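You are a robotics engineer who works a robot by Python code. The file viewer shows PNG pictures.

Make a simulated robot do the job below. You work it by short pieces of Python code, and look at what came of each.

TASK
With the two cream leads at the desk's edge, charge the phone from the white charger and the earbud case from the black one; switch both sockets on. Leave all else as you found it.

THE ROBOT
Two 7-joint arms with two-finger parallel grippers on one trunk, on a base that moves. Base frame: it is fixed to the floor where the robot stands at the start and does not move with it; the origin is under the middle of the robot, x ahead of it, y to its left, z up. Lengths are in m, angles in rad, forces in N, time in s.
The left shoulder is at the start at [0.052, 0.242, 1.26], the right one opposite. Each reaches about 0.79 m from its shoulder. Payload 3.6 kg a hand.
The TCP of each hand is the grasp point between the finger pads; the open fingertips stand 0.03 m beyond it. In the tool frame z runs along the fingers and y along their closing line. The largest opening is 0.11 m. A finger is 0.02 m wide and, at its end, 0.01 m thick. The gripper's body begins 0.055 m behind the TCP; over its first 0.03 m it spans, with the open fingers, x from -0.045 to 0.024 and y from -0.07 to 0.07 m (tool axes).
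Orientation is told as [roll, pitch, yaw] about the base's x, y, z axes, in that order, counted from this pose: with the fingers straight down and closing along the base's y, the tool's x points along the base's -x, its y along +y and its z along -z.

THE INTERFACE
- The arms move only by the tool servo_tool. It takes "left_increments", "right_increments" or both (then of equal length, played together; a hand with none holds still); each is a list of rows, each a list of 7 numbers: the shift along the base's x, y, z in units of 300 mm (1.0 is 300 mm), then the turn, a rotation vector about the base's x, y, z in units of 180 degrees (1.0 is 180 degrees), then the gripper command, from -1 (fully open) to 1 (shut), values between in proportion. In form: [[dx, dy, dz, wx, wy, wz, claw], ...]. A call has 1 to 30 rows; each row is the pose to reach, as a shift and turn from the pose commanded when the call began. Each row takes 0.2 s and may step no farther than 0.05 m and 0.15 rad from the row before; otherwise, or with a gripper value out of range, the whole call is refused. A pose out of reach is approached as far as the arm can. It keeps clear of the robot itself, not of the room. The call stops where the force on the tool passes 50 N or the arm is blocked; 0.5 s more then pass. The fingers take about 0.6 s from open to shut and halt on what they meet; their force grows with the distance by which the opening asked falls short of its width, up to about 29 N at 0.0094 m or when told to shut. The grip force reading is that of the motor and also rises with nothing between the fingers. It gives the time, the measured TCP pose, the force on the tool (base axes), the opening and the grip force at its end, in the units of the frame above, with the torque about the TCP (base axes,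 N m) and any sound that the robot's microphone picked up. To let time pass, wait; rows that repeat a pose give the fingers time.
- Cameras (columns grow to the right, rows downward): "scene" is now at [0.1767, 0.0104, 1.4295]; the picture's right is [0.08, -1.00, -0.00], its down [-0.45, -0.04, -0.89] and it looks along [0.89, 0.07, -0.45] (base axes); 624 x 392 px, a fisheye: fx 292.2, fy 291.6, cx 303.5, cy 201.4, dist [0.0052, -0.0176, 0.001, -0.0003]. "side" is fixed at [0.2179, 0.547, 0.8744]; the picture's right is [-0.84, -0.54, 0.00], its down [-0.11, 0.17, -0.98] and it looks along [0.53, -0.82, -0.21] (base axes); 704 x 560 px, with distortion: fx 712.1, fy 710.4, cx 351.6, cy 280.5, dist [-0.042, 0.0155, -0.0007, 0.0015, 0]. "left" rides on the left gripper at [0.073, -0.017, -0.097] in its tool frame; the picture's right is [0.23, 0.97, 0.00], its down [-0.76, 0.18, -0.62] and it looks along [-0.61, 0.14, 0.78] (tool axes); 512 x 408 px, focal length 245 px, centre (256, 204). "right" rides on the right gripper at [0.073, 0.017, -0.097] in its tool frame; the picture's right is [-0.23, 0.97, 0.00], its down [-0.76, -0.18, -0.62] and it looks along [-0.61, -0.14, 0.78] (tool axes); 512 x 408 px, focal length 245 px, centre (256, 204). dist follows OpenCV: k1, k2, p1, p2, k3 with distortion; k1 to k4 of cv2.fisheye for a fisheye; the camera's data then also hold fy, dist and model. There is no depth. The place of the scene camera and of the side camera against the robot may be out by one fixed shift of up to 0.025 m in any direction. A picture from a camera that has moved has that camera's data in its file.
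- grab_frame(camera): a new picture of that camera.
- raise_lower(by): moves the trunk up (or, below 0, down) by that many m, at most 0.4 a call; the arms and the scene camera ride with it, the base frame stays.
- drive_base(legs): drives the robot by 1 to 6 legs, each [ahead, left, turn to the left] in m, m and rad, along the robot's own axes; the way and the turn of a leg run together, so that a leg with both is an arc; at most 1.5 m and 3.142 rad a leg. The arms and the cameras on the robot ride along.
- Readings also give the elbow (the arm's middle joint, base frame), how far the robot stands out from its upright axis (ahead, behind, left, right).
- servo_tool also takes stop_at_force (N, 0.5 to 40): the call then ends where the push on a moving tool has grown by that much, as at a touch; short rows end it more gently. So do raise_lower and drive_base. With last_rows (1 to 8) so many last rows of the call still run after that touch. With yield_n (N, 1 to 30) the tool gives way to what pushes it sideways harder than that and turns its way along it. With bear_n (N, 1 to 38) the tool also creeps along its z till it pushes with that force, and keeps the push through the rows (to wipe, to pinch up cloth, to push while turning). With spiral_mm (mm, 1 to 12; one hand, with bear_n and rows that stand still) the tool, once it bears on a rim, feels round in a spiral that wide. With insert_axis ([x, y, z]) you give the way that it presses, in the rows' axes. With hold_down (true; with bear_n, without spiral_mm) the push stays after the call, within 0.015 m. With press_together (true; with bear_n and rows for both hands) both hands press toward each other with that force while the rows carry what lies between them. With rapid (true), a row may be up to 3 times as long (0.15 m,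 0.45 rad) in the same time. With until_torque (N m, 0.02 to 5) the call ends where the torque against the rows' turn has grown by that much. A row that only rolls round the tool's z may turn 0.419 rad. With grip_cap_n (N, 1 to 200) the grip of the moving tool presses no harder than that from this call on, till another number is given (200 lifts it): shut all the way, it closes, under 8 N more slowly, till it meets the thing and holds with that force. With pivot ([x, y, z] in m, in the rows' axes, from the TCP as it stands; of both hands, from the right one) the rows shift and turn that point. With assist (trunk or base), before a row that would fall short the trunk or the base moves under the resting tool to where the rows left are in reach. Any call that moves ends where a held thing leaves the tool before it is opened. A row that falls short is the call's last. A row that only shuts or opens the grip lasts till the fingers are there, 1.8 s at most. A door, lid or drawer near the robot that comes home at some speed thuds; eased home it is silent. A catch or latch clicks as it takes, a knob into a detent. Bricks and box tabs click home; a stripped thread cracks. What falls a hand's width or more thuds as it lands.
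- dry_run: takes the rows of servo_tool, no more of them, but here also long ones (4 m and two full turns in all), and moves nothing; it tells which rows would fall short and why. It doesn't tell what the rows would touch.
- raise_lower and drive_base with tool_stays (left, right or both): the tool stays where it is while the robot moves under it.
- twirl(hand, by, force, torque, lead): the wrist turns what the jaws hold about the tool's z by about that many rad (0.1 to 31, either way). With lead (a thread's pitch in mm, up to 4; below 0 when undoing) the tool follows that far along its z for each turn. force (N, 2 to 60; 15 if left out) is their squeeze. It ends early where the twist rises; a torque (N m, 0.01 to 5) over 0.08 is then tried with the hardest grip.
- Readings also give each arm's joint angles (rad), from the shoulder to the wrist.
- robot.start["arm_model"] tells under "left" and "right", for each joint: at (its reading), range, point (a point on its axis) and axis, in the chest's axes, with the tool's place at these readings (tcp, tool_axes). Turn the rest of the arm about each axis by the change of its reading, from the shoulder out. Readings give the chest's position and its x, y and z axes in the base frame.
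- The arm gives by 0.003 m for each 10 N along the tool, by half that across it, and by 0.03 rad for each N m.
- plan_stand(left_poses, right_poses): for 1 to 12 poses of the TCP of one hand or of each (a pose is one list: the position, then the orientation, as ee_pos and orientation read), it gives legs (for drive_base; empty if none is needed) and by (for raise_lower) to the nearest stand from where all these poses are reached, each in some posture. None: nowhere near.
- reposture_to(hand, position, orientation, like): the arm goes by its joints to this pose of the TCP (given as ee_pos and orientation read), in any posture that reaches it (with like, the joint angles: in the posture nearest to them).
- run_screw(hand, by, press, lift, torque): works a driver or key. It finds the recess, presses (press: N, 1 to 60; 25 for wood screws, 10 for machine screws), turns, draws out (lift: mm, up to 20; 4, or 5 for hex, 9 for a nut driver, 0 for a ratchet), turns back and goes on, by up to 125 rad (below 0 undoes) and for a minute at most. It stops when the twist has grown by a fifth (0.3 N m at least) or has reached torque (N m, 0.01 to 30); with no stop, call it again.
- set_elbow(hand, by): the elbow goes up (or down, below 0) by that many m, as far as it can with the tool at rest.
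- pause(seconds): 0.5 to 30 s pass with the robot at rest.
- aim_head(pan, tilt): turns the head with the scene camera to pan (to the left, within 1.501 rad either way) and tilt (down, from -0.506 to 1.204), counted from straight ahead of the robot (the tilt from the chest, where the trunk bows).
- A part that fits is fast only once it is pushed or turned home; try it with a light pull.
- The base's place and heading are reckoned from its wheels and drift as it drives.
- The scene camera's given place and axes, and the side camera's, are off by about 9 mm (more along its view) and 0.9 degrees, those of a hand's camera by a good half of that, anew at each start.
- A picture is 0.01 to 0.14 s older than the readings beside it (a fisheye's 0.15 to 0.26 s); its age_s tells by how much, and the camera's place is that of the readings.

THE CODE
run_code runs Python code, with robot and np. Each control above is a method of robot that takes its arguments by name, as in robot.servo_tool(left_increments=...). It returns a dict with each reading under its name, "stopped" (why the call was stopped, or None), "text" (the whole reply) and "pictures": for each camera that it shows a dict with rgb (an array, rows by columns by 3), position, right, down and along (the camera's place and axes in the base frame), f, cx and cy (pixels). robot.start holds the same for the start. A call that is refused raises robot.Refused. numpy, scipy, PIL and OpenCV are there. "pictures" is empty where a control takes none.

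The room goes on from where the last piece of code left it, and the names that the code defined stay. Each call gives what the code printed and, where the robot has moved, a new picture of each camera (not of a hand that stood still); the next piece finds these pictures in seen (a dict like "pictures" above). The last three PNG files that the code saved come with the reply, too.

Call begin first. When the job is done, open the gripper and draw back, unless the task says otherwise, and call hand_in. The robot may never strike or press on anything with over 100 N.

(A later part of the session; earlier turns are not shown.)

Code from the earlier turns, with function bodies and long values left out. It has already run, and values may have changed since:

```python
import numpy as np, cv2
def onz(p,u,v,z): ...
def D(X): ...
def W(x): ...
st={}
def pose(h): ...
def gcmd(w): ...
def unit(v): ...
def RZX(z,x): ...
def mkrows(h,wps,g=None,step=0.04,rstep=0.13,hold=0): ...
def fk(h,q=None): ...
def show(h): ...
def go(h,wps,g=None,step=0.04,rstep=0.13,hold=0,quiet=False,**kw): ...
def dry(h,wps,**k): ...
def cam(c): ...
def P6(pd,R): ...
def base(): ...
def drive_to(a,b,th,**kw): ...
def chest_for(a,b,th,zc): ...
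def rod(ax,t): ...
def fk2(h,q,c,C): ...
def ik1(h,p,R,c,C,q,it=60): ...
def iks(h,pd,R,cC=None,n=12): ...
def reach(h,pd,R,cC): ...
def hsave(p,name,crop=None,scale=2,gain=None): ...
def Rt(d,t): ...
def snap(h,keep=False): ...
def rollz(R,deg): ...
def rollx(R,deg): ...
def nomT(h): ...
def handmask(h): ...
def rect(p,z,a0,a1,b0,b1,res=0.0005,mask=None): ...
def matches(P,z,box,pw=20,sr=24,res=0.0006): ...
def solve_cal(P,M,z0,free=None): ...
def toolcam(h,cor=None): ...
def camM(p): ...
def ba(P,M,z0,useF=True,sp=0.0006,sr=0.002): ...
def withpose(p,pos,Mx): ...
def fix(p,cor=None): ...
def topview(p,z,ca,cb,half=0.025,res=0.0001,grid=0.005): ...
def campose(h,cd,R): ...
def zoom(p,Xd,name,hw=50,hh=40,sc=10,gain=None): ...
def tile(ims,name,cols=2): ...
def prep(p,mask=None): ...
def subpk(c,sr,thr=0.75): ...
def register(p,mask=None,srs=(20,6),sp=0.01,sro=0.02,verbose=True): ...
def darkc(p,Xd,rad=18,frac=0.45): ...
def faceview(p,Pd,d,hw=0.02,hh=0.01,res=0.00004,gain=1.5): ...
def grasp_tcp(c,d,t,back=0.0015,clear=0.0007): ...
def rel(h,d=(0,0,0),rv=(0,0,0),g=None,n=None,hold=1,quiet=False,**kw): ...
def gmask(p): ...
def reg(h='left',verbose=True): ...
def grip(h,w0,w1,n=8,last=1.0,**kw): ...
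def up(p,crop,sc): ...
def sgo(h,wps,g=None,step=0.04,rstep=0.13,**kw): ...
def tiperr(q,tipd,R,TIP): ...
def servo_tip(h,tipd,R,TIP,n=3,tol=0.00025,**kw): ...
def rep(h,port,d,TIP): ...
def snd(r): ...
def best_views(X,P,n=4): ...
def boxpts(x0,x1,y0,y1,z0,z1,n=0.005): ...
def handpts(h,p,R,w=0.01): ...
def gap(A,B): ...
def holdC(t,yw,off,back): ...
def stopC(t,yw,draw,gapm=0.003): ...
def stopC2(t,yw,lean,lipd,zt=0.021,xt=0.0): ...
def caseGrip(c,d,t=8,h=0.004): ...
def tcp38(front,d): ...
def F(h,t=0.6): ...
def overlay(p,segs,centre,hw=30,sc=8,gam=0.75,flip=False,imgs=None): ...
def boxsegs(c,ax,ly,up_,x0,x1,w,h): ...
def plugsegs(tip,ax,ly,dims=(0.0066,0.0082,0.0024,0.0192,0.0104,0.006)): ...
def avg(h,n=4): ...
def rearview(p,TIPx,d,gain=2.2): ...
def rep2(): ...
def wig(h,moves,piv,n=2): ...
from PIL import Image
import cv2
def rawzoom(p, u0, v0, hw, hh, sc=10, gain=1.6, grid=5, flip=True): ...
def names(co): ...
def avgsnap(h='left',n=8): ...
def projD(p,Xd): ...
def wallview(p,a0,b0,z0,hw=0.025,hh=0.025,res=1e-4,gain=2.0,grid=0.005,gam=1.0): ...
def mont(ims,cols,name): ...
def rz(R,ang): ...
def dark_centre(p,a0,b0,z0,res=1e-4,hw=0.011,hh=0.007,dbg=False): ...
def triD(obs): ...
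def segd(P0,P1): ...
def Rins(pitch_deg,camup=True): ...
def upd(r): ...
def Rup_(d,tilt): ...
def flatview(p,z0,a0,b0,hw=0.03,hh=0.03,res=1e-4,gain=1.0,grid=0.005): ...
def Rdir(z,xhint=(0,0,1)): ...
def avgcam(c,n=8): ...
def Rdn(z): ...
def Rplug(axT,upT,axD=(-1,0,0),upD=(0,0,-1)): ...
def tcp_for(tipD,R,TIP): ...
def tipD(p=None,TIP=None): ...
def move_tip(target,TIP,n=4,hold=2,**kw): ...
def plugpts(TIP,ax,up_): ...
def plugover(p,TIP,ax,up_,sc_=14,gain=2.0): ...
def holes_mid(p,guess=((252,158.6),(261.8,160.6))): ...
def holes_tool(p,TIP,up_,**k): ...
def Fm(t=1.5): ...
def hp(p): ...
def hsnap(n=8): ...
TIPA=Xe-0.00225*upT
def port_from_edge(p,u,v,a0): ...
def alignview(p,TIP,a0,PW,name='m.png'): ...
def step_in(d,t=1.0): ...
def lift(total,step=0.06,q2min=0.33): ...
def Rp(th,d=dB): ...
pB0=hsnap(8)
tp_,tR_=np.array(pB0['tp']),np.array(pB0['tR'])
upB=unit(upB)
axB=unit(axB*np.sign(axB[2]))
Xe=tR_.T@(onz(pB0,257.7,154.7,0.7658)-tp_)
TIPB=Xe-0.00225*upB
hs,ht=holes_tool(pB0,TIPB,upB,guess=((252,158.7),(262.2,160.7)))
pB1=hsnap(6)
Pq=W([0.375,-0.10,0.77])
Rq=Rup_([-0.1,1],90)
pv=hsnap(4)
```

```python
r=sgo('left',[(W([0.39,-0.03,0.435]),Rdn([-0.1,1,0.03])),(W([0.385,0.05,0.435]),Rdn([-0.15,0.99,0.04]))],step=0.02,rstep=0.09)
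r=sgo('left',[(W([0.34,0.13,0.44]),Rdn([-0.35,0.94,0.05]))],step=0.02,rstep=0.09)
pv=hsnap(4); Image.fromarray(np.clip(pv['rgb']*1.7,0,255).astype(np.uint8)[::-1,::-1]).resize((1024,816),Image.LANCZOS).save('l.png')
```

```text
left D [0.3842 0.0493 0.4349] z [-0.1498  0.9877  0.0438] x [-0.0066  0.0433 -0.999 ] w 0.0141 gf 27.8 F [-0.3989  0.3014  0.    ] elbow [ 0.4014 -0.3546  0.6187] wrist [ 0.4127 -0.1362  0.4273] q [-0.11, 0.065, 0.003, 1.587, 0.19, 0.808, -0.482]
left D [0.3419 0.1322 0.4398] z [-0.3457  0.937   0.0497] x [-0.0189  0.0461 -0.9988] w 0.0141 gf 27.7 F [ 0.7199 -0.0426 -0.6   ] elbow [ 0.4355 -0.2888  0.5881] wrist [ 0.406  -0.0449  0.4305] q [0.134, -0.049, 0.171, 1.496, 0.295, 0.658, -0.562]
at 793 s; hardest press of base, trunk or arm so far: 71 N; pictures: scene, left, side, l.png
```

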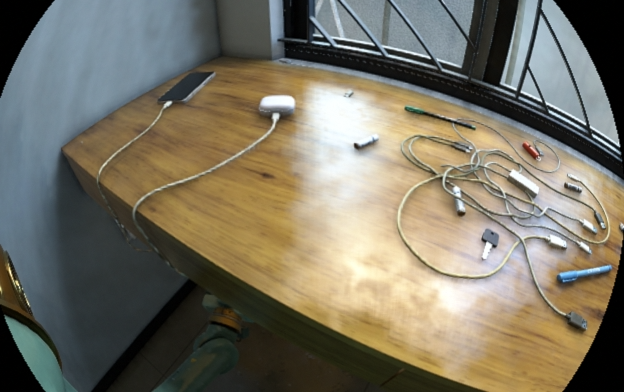

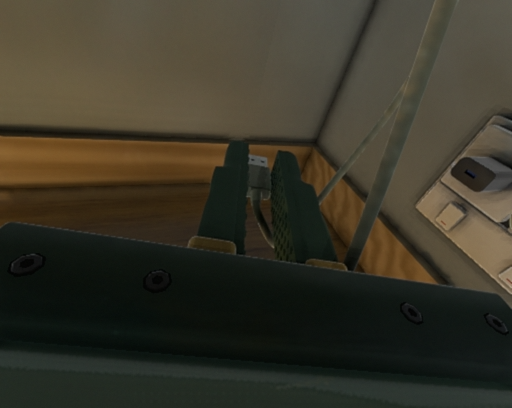

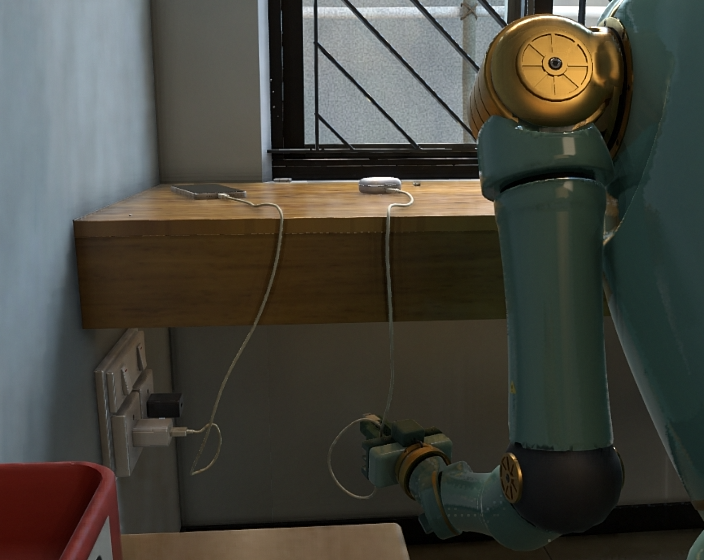

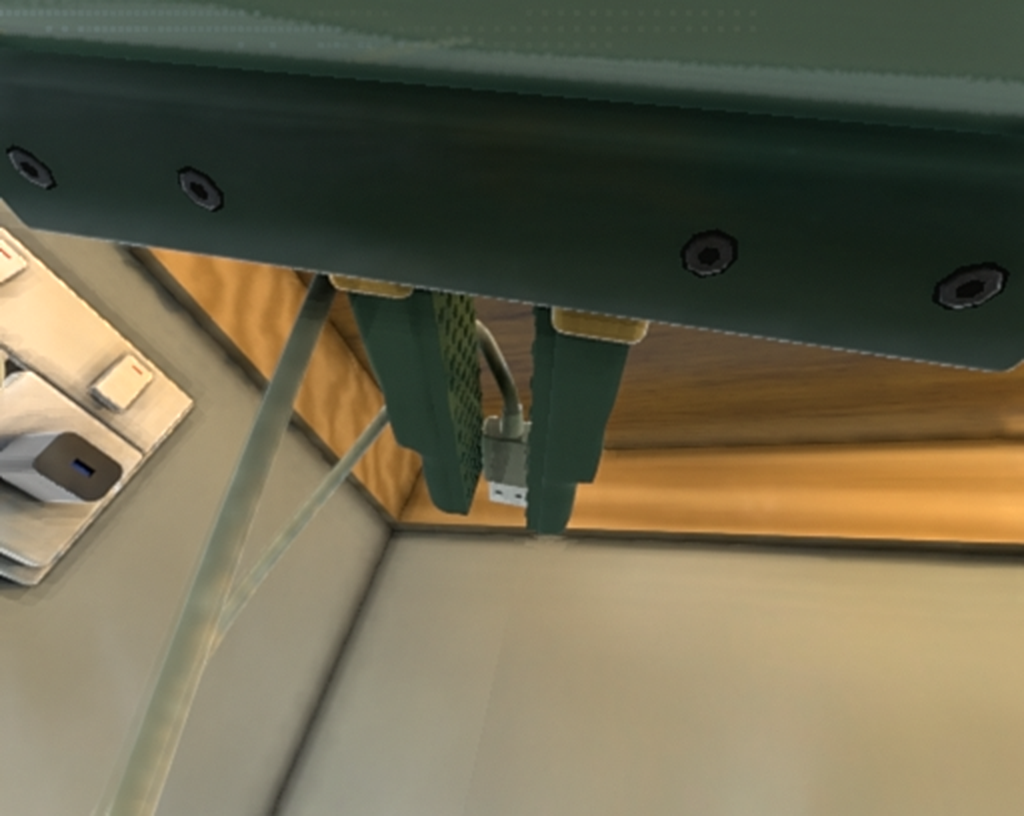

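```python
for k_ in range(3):
    if st['left_joint angles'][1]>=0.2: break
    r=robot.set_elbow(hand='left',by=0.012); upd(r); show('left')
if st['left_joint angles'][1]>=0.15:
    r=drive_to(0.635,-0.362,-1.17,tool_stays='left'); print(r['stopped']); show('left'); show('right'); base()
```

```text
left D [0.342  0.1321 0.4401] z [-0.3419  0.9384  0.0507] x [-0.0195  0.0469 -0.9987] w 0.0141 gf 27.5 F [-0.2783  0.461  -0.2   ] elbow [ 0.3575 -0.2798  0.5968] wrist [ 0.4058 -0.0448  0.4307] q [0.134, 0.246, -0.173, 1.497, 0.831, 0.922, -1.0]
base D [ 0.6389 -0.3612] head [0.2438 0.9698] th -1.17 out [0.617, 0.326, 0.439, 0.609] chest [ 0.6827 -0.1846  0.8947]
None
left D [0.3422 0.1327 0.4401] z [-0.3485  0.936   0.0495] x [-0.0218  0.0447 -0.9988] w 0.0141 gf 27.7 F [ 0.8173 -0.7429 -0.5   ] elbow [ 0.3347 -0.2434  0.628 ] wrist [ 0.4079 -0.0463  0.4299] q [-0.126, 0.255, -0.084, 1.593, 0.801, 1.127, -0.998]
right D [1.1338 0.1176 1.0665] z [ 0.246   0.9122 -0.3276] x [-0.0846 -0.3165 -0.9448] w 0.0 gf 22.7 F [ 0.4397 -0.0816 -0.2   ] elbow [ 1.2291 -0.2046  0.9227] wrist [ 1.0884 -0.0573  1.1282] q [2.269, 1.295, -0.78, 2.136, -2.492, 1.808, -2.955]
base D [ 0.6389 -0.3612] head [0.2438 0.9698] th -1.17 out [0.617, 0.326, 0.439, 0.609] chest [ 0.6827 -0.1846  0.8947]
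at 798 s; hardest press of base, trunk or arm so far: 71 N; pictures: scene, right, left, side
```

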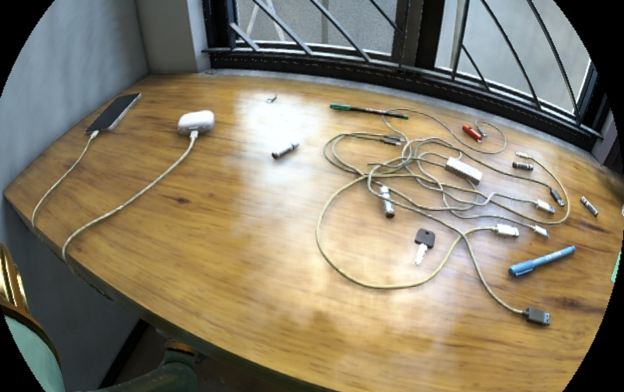

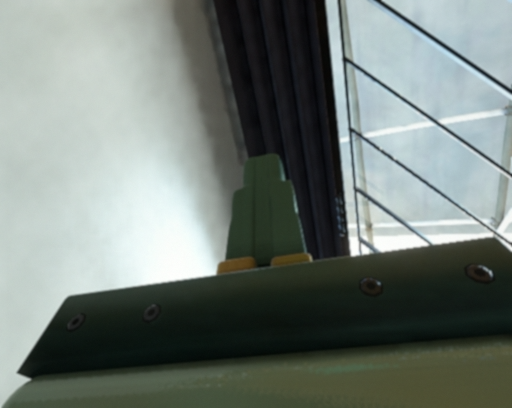

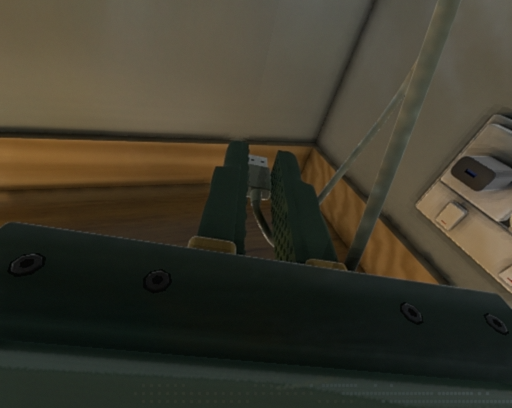

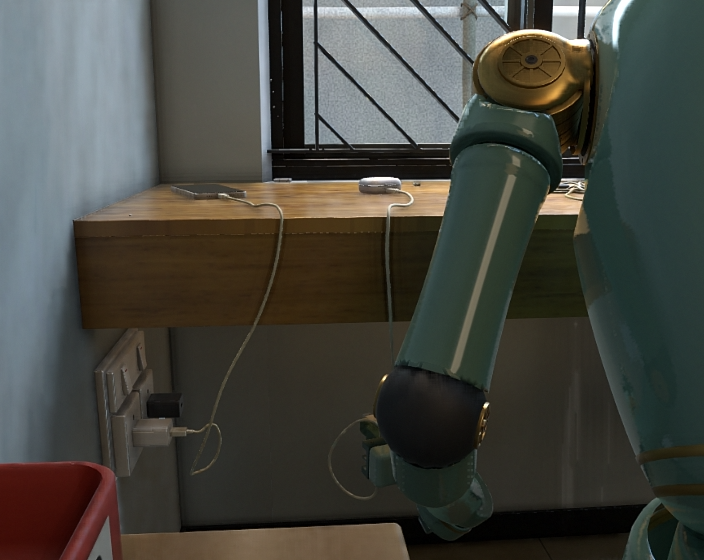

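```python
def clear():
    cp=np.array(st['chest position']); ca=np.array(st['chest axes'])
    sh=D(cp+ca.T@np.array([0.0193,0.2416,0])); el=D(st['left_elbow']); tp_,tR_=pose('left'); wr=D(tp_-0.19*tR_[:,2])
    c1,c2=segd(sh,el),segd(el,wr); print('   shoulder',np.round(sh,3),'axis-to-apron: upper %.3f fore %.3f'%(c1,c2)); return min(c1,c2)
clear()
for P_,d_ in [([0.29,0.17,0.44],[-0.6,0.8,0.05]),([0.25,0.18,0.445],[-0.75,0.66,0.05]),([0.21,0.185,0.45],[-0.87,0.5,0.05])]:
    r=sgo('left',[(W(P_),Rdn(d_))],step=0.015,rstep=0.07)
    if clear()<0.085: break
pv=hsnap(4); Image.fromarray(np.clip(pv['rgb']*1.7,0,255).astype(np.uint8)[::-1,::-1]).resize((1024,816),Image.LANCZOS).save('l.png')
```

```text
shoulder [ 0.453 -0.109  0.885] axis-to-apron: upper 0.163 fore 0.183
left D [0.2903 0.17   0.44  ] z [-0.5952  0.8019  0.0518] x [-0.0313  0.0412 -0.9987] w 0.0141 gf 27.8 F [ 0.1206  0.1596 -0.5   ] elbow [ 0.3743 -0.2166  0.5997] wrist [0.4037 0.0163 0.4291] q [0.03, 0.15, 0.08, 1.52, 0.946, 1.114, -1.147]
   shoulder [ 0.453 -0.109  0.885] axis-to-apron: upper 0.155 fore 0.161
left D [0.2497 0.1797 0.4458] z [-0.7516  0.6579  0.0486] x [-0.034   0.0349 -0.9988] w 0.0141 gf 27.9 F [-0.8014 -0.3971 -0.9   ] elbow [ 0.3964 -0.1912  0.5854] wrist [0.392  0.0534 0.4363] q [0.127, 0.089, 0.213, 1.489, 1.03, 1.134, -1.274]
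   shoulder [ 0.453 -0.109  0.885] axis-to-apron: upper 0.147 fore 0.146
left D [0.2077 0.1851 0.4472] z [-0.8682  0.4939  0.0486] x [-0.0442  0.0207 -0.9988] w 0.0141 gf 27.2 F [ 0.1401  0.0195 -0.3   ] elbow [ 0.4053 -0.1618  0.5797] wrist [0.3745 0.0897 0.4383] q [0.239, 0.077, 0.312, 1.41, 1.082, 1.211, -1.391]
   shoulder [ 0.452 -0.109  0.885] axis-to-apron: upper 0.138 fore 0.132
at 802 s; hardest press of base, trunk or arm so far: 71 N; pictures: scene, left, side, l.png
```

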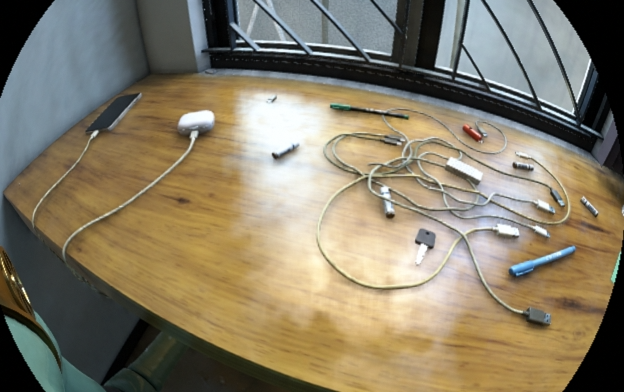

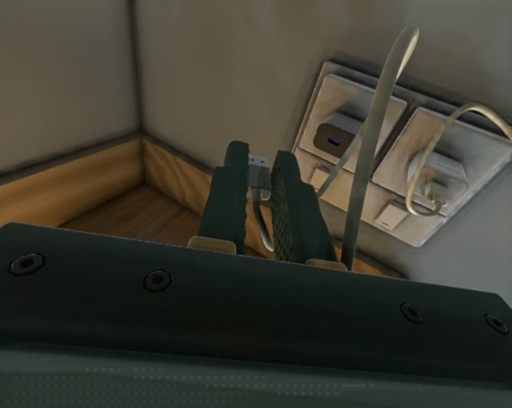

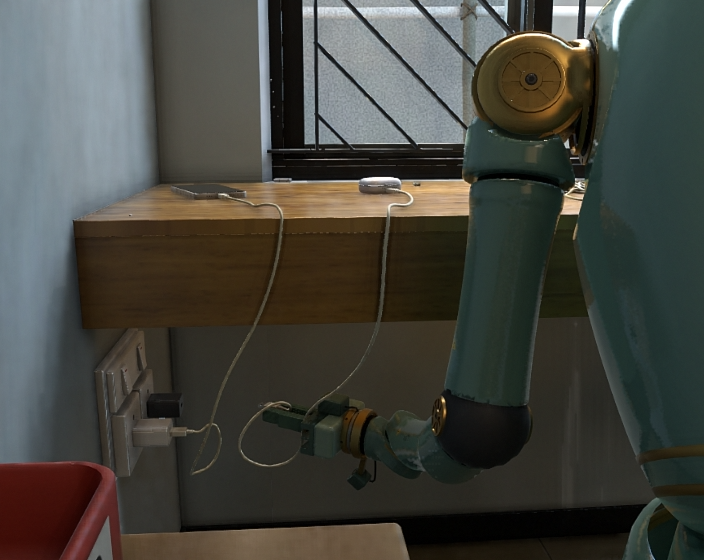

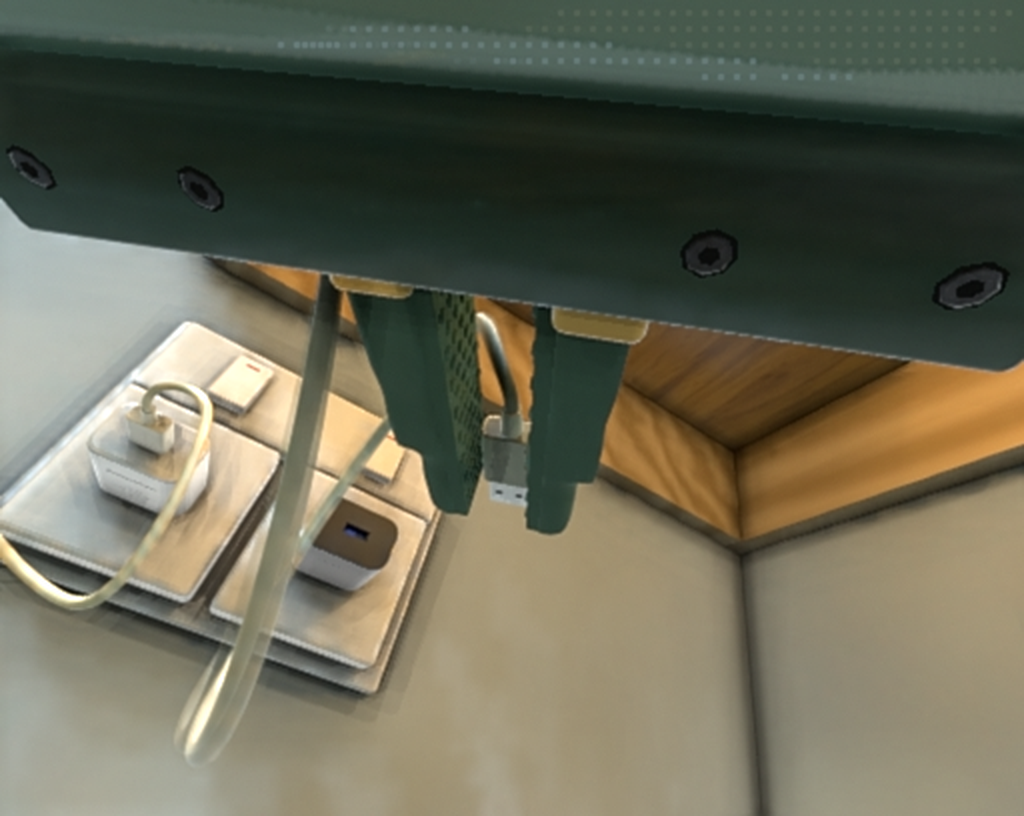

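```python
RiB=Rplug(axB,upB)
PB1=np.array([0.0588,0.1793,0.4700])
r=sgo('left',[(W([0.175,0.183,0.452]),Rdn([-0.965,0.25,0.05]))],step=0.015,rstep=0.07)
if clear()>0.085:
    r=sgo('left',[(tcp_for(PB1+[0.045,0,-0.004],RiB,TIPB),RiB)],step=0.012,rstep=0.05,hold=2); clear()
VJ=[hsnap(8)]
Image.fromarray(np.clip(VJ[-1]['rgb']*1.7,0,255).astype(np.uint8)[::-1,::-1]).resize((1024,816),Image.LANCZOS).save('l.png')
mont([wallview(VJ[-1],0.0588,0.0865,0.47,hw=0.035,hh=0.035,res=1.1e-4,gain=1.8),wallview(VJ[-1],0.0588,0.181,0.47,hw=0.035,hh=0.035,res=1.1e-4,gain=3)],2,'m.png')
```

```text
left D [0.1765 0.1822 0.4537] z [-0.9656  0.2549  0.0518] x [-0.0501  0.0132 -0.9987] w 0.0141 gf 27.5 F [ 0.1614  0.3794 -0.4   ] elbow [ 0.422  -0.1163  0.5756] wrist [0.3617 0.1331 0.4429] q [0.393, 0.045, 0.445, 1.306, 1.058, 1.347, -1.518]
   shoulder [ 0.453 -0.109  0.885] axis-to-apron: upper 0.121 fore 0.111
left D [0.1509 0.1793 0.457 ] z [-0.9988  0.0019  0.0498] x [-0.0498  0.0005 -0.9988] w 0.0141 gf 27.0 F [ 0.8191 -0.2429 -0.9   ] elbow [ 0.4278 -0.0689  0.5756] wrist [0.3412 0.1781 0.4478] q [0.562, 0.059, 0.571, 1.155, 0.995, 1.515, -1.623]
   shoulder [ 0.453 -0.109  0.885] axis-to-apron: upper 0.085 fore 0.089
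at 805 s; hardest press of base, trunk or arm so far: 71 N; pictures: scene, left, side, l.png, m.png
```

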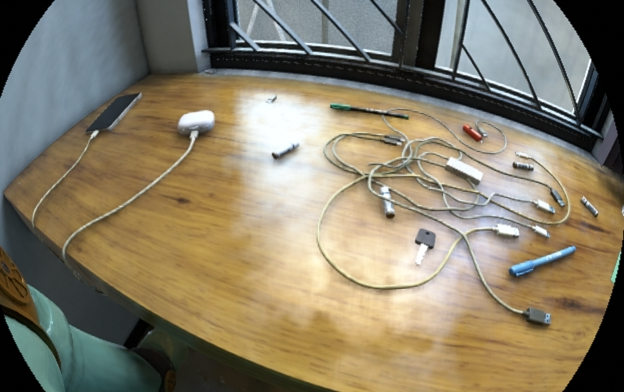

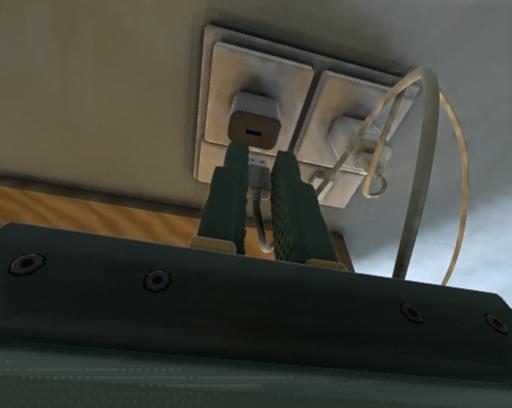

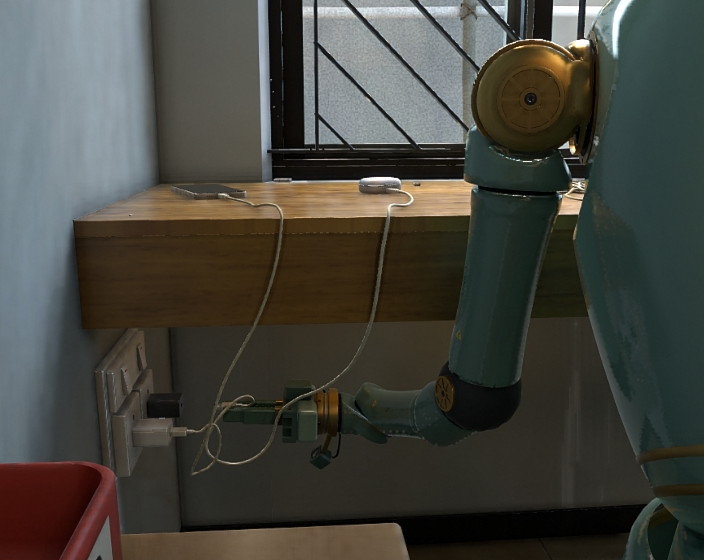

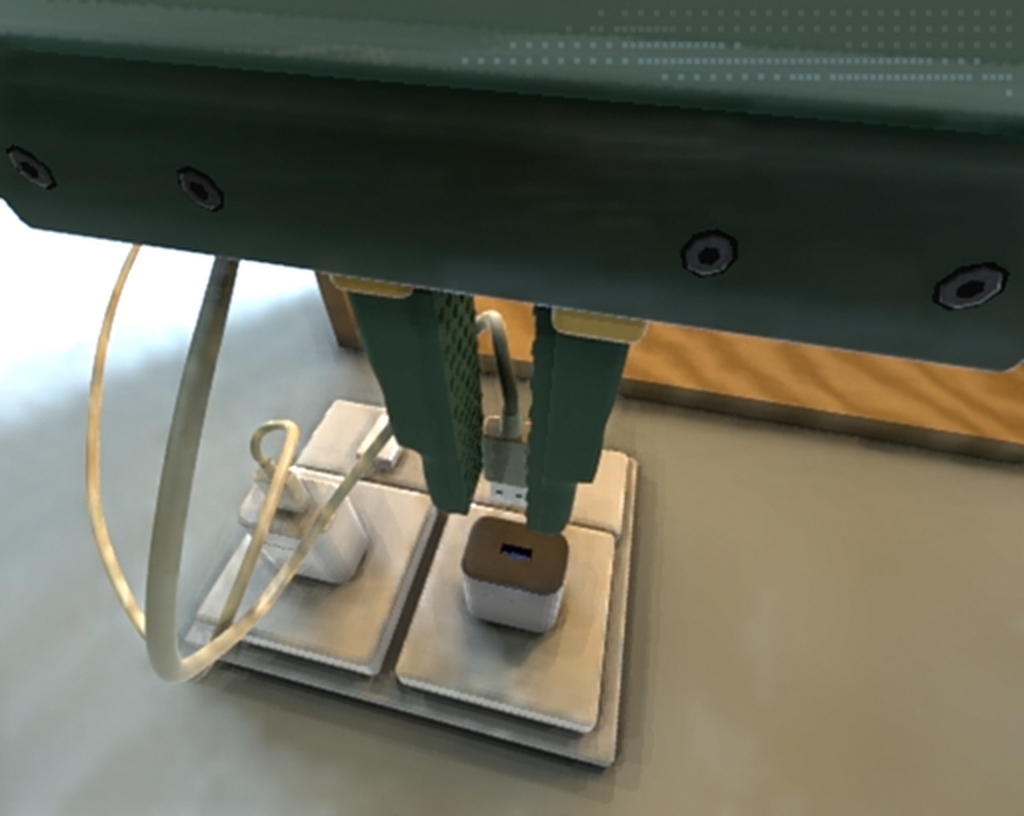

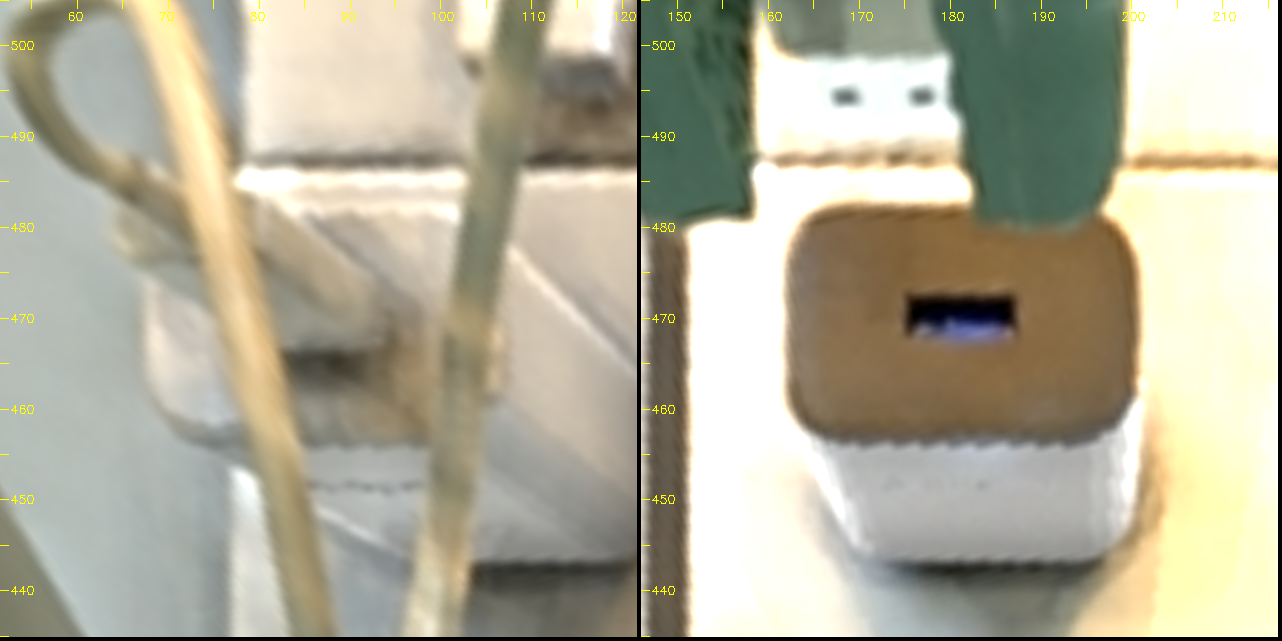

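```python
PB1=np.array([0.0588,0.1812,0.4702])
r=move_tip(PB1+[0.025,0,0.003],TIPB,n=4,quiet=True); clear()
r=move_tip(PB1+[0.008,0,0.0062],TIPB,n=5,hold=3); clear()
VJ.append(hsnap(8)); print(tipD(VJ[-1],TIPB))
f0=Fm(1.0); print(f0)
r=rel('left',d=(-0.013,0,0),n=24,hold=0,stop_at_force=2.5,quiet=True); print(r['stopped'])
print(Fm()-f0)
f_,tq,h_=step_in((-0.0005,0,0)); print(f_-f0)
VJ.append(hsnap(10)); tD=tipD(VJ[-1],TIPB); print(tD); clear()
alignview(VJ[-1],TIPB,tD[0],PB1)
mont(plugover(VJ[-2],TIPB,axB,upB),2,'l.png')
```

```text
shoulder [ 0.453 -0.109  0.885] axis-to-apron: upper 0.081 fore 0.085
left D [0.1135 0.1817 0.4678] z [-0.9984  0.0042  0.0557] x [-0.0557 -0.0028 -0.9984] w 0.0141 gf 27.8 F [ 0.1206  0.1596 -0.1   ] elbow [ 0.4052 -0.0599  0.5812] wrist [0.3035 0.1806 0.4567] q [0.564, 0.131, 0.6, 1.131, 1.056, 1.449, -1.611]
   shoulder [ 0.453 -0.109  0.885] axis-to-apron: upper 0.077 fore 0.079
[0.0675 0.182  0.4765]
[-0.0252 -0.3319 -0.13  ]
STOPPED stopped in row 19 (left hand): the force on the tool changed by as much as was asked; the commanded pose now lies on the row's line, as far along as the tool got
stopped in row 19 (left hand): the force on the tool changed by as much as was asked; the commanded pose now lies on the row's line, as far along as the tool got
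[0.1874 0.3973 0.27  ]
[2.3326 0.1676 0.71  ]
[0.0586 0.1829 0.4762]
   shoulder [ 0.453 -0.109  0.885] axis-to-apron: upper 0.072 fore 0.078
tip [ 58.6  182.86 476.18] gap 0.0
at 817 s; hardest press of base, trunk or arm so far: 71 N; pictures: scene, left, side, m.png, l.png
```

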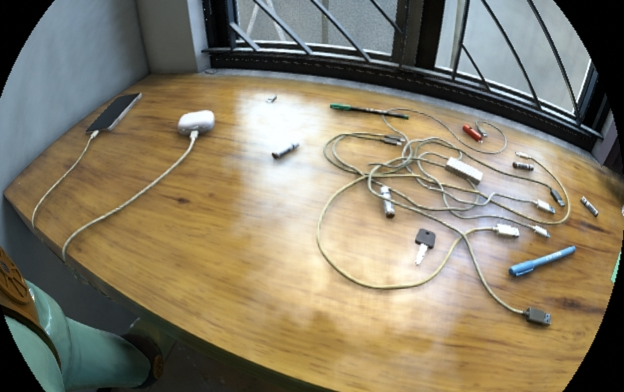

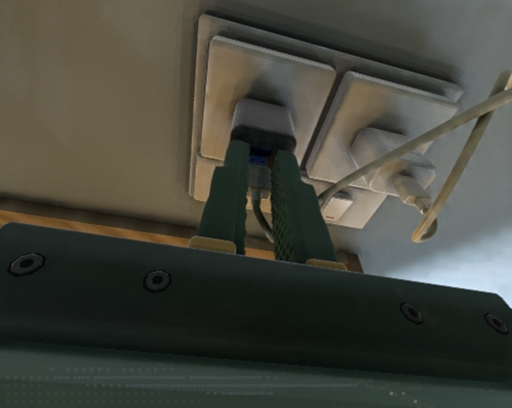

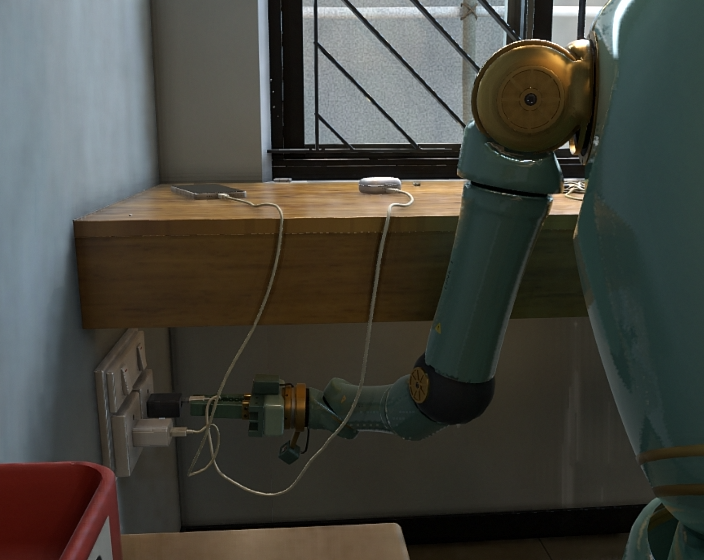

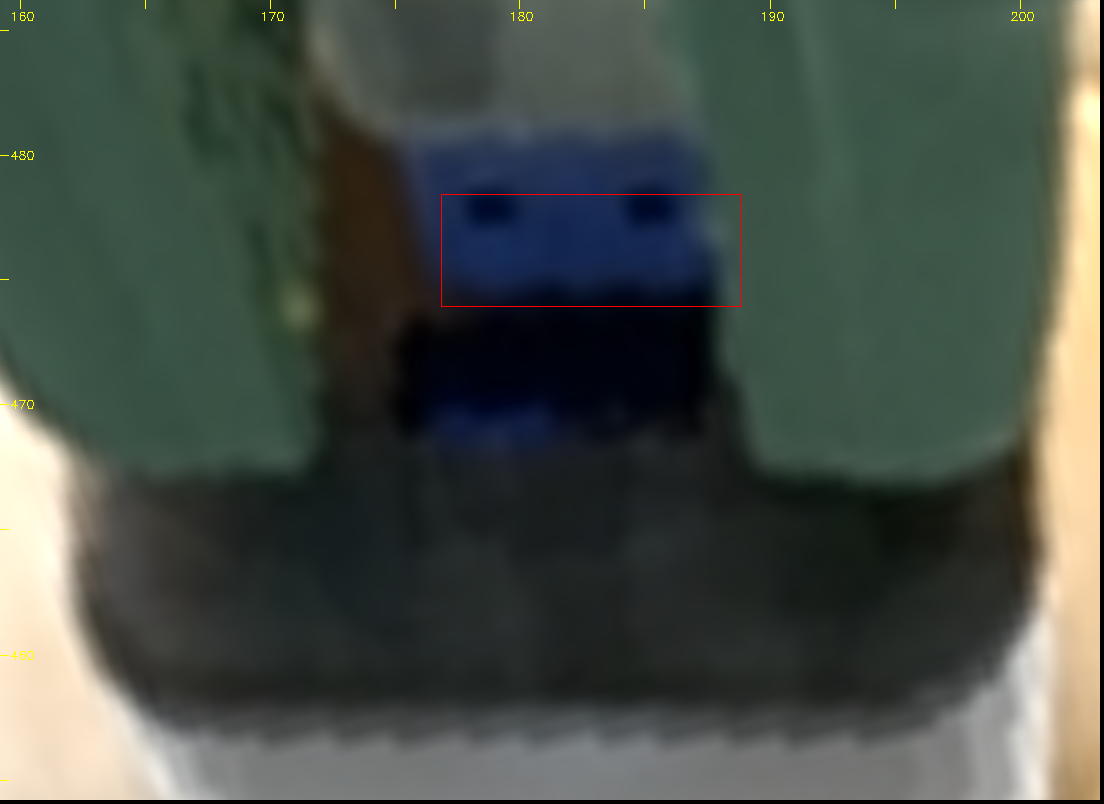

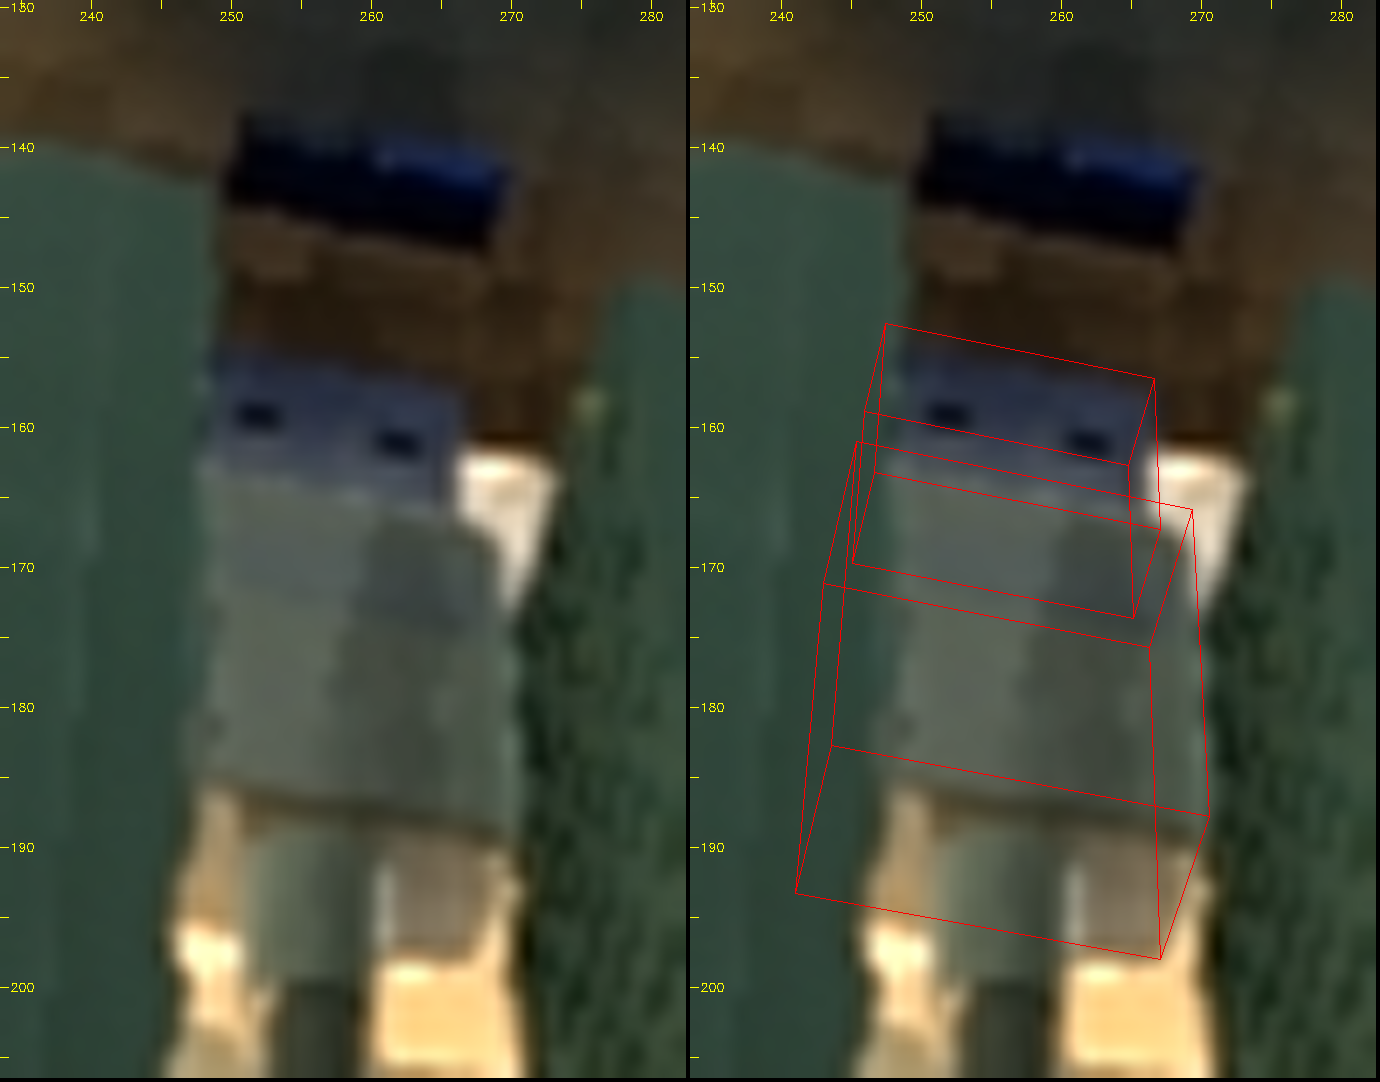

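```python
AFB=tD[0]; PB2=np.array([AFB,0.1812,0.4710])
r=rel('left',d=(0.003,0,0),n=2,hold=1,quiet=True)
r=rel('left',d=(0,-0.0019,-0.0059),n=4,hold=3,quiet=True)
pc0=hsnap(8)
r=rel('left',d=(-0.006,0,0),n=12,hold=0,stop_at_force=3.0,quiet=True); print(r['stopped'],r.get('heard'))
print(Fm()); clear()
pc=hsnap(10)
def alignview2(p,TIP,a0,PW,gain=3.0,gam=0.75):
    tD=tipD(p,TIP); im=wallview(p,a0,PW[1],PW[2]-0.002,hw=0.022,hh=0.015,res=0.4e-4,gain=gain,gam=gam)
    def px(b_,z_): return (int((b_-PW[1]+0.022)/0.4e-4),int((PW[2]+0.013-z_)/0.4e-4))
    for sb in (-1,1):
        x_,y_=px(tD[1]+sb*0.006,tD[2]-0.00225); cv2.circle(im,(x_,y_),3,(255,0,0),-1)
    print('tip',np.round(tD*1000,2),'gap',round((tD[0]-a0)*1000,2)); return im
mont([alignview2(pc,TIPB,tipD(pc,TIPB)[0],PB2)],1,'m.png')
mont([alignview2(pc0,TIPB,tipD(pc0,TIPB)[0]-0.0023,PB2)],1,'l.png')
```

```text
STOPPED stopped in row 9 (left hand): the force on the tool changed by as much as was asked; the commanded pose now lies on the row's line, as far along as the tool got
stopped in row 9 (left hand): the force on the tool changed by as much as was asked; the commanded pose now lies on the row's line, as far along as the tool got None
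[ 1.0989  0.26   -0.27  ]
   shoulder [ 0.453 -0.109  0.885] axis-to-apron: upper 0.075 fore 0.081
tip [ 57.21 180.25 470.13] gap 0.0
tip [ 60.68 179.97 469.84] gap 2.3
at 823 s; hardest press of base, trunk or arm so far: 71 N; pictures: scene, left, side, m.png, l.png
```

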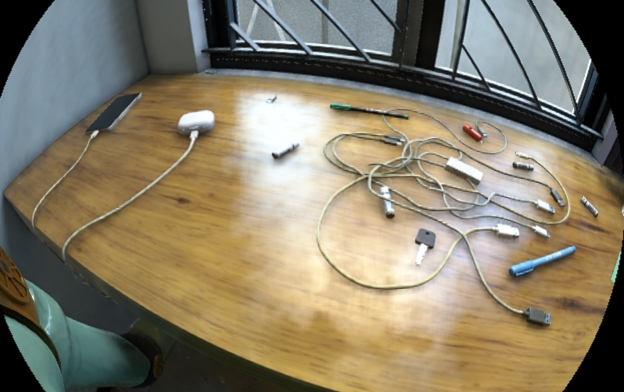

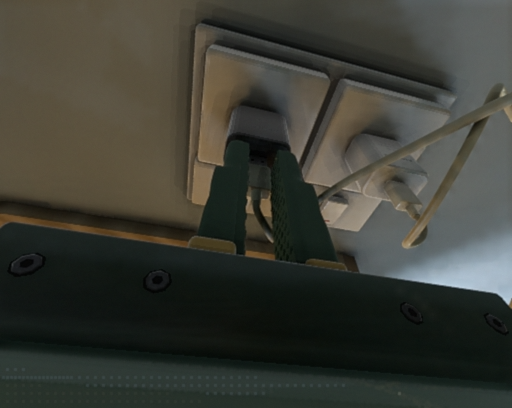

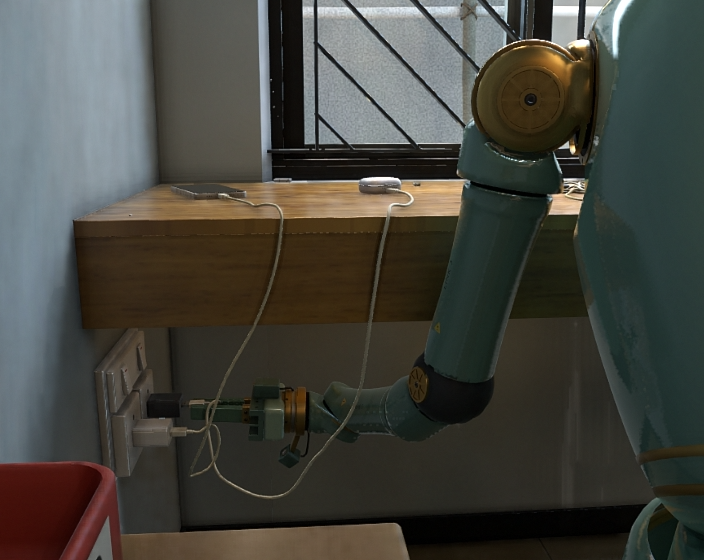

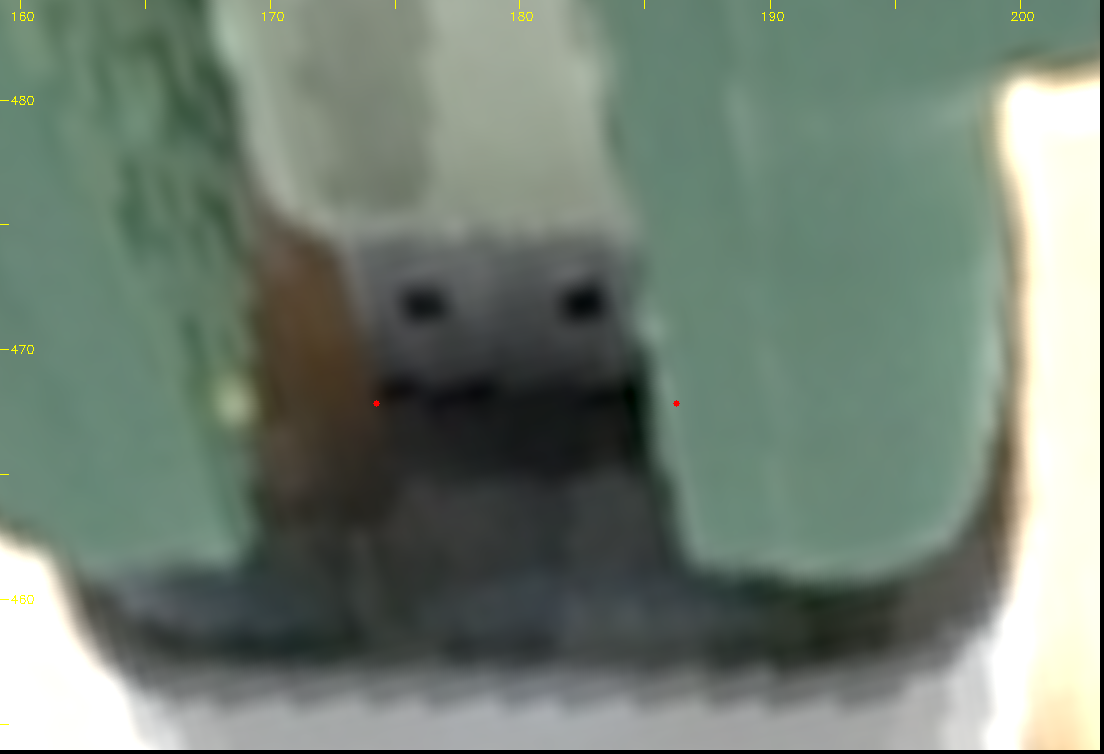

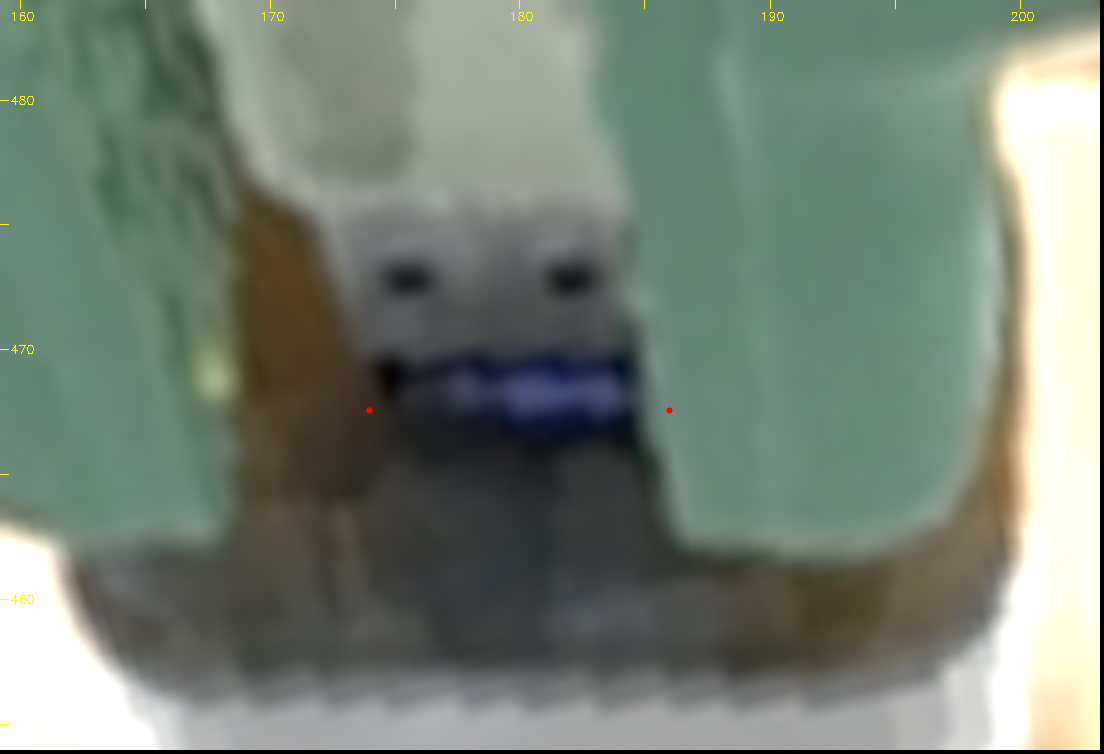

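```python
def rep(f_,tq,h_): print('F',np.round(f_,1),'T',np.round(tq,2),'tip',np.round(tipD(None,TIPB)*1000,1),h_)
res_=step_in((-0.0008,0.0002,-0.0004)); rep(*res_)
res_=step_in((-0.0008,0.0001,-0.0003)); rep(*res_)
pc=hsnap(10); mont([alignview2(pc,TIPB,tipD(pc,TIPB)[0],PB2)],1,'m.png')
```

```text
F [0.4 0.7 0.5] T [-0.01  0.05 -0.02] tip [ 55.8 180.6 469.6] None
F [1.2 0.3 1.5] T [ 0.01  0.07 -0.07] tip [ 55.4 180.8 469.6] None
tip [ 55.38 180.77 469.63] gap 0.0
at 826 s; hardest press of base, trunk or arm so far: 71 N; pictures: scene, side, m.png
```

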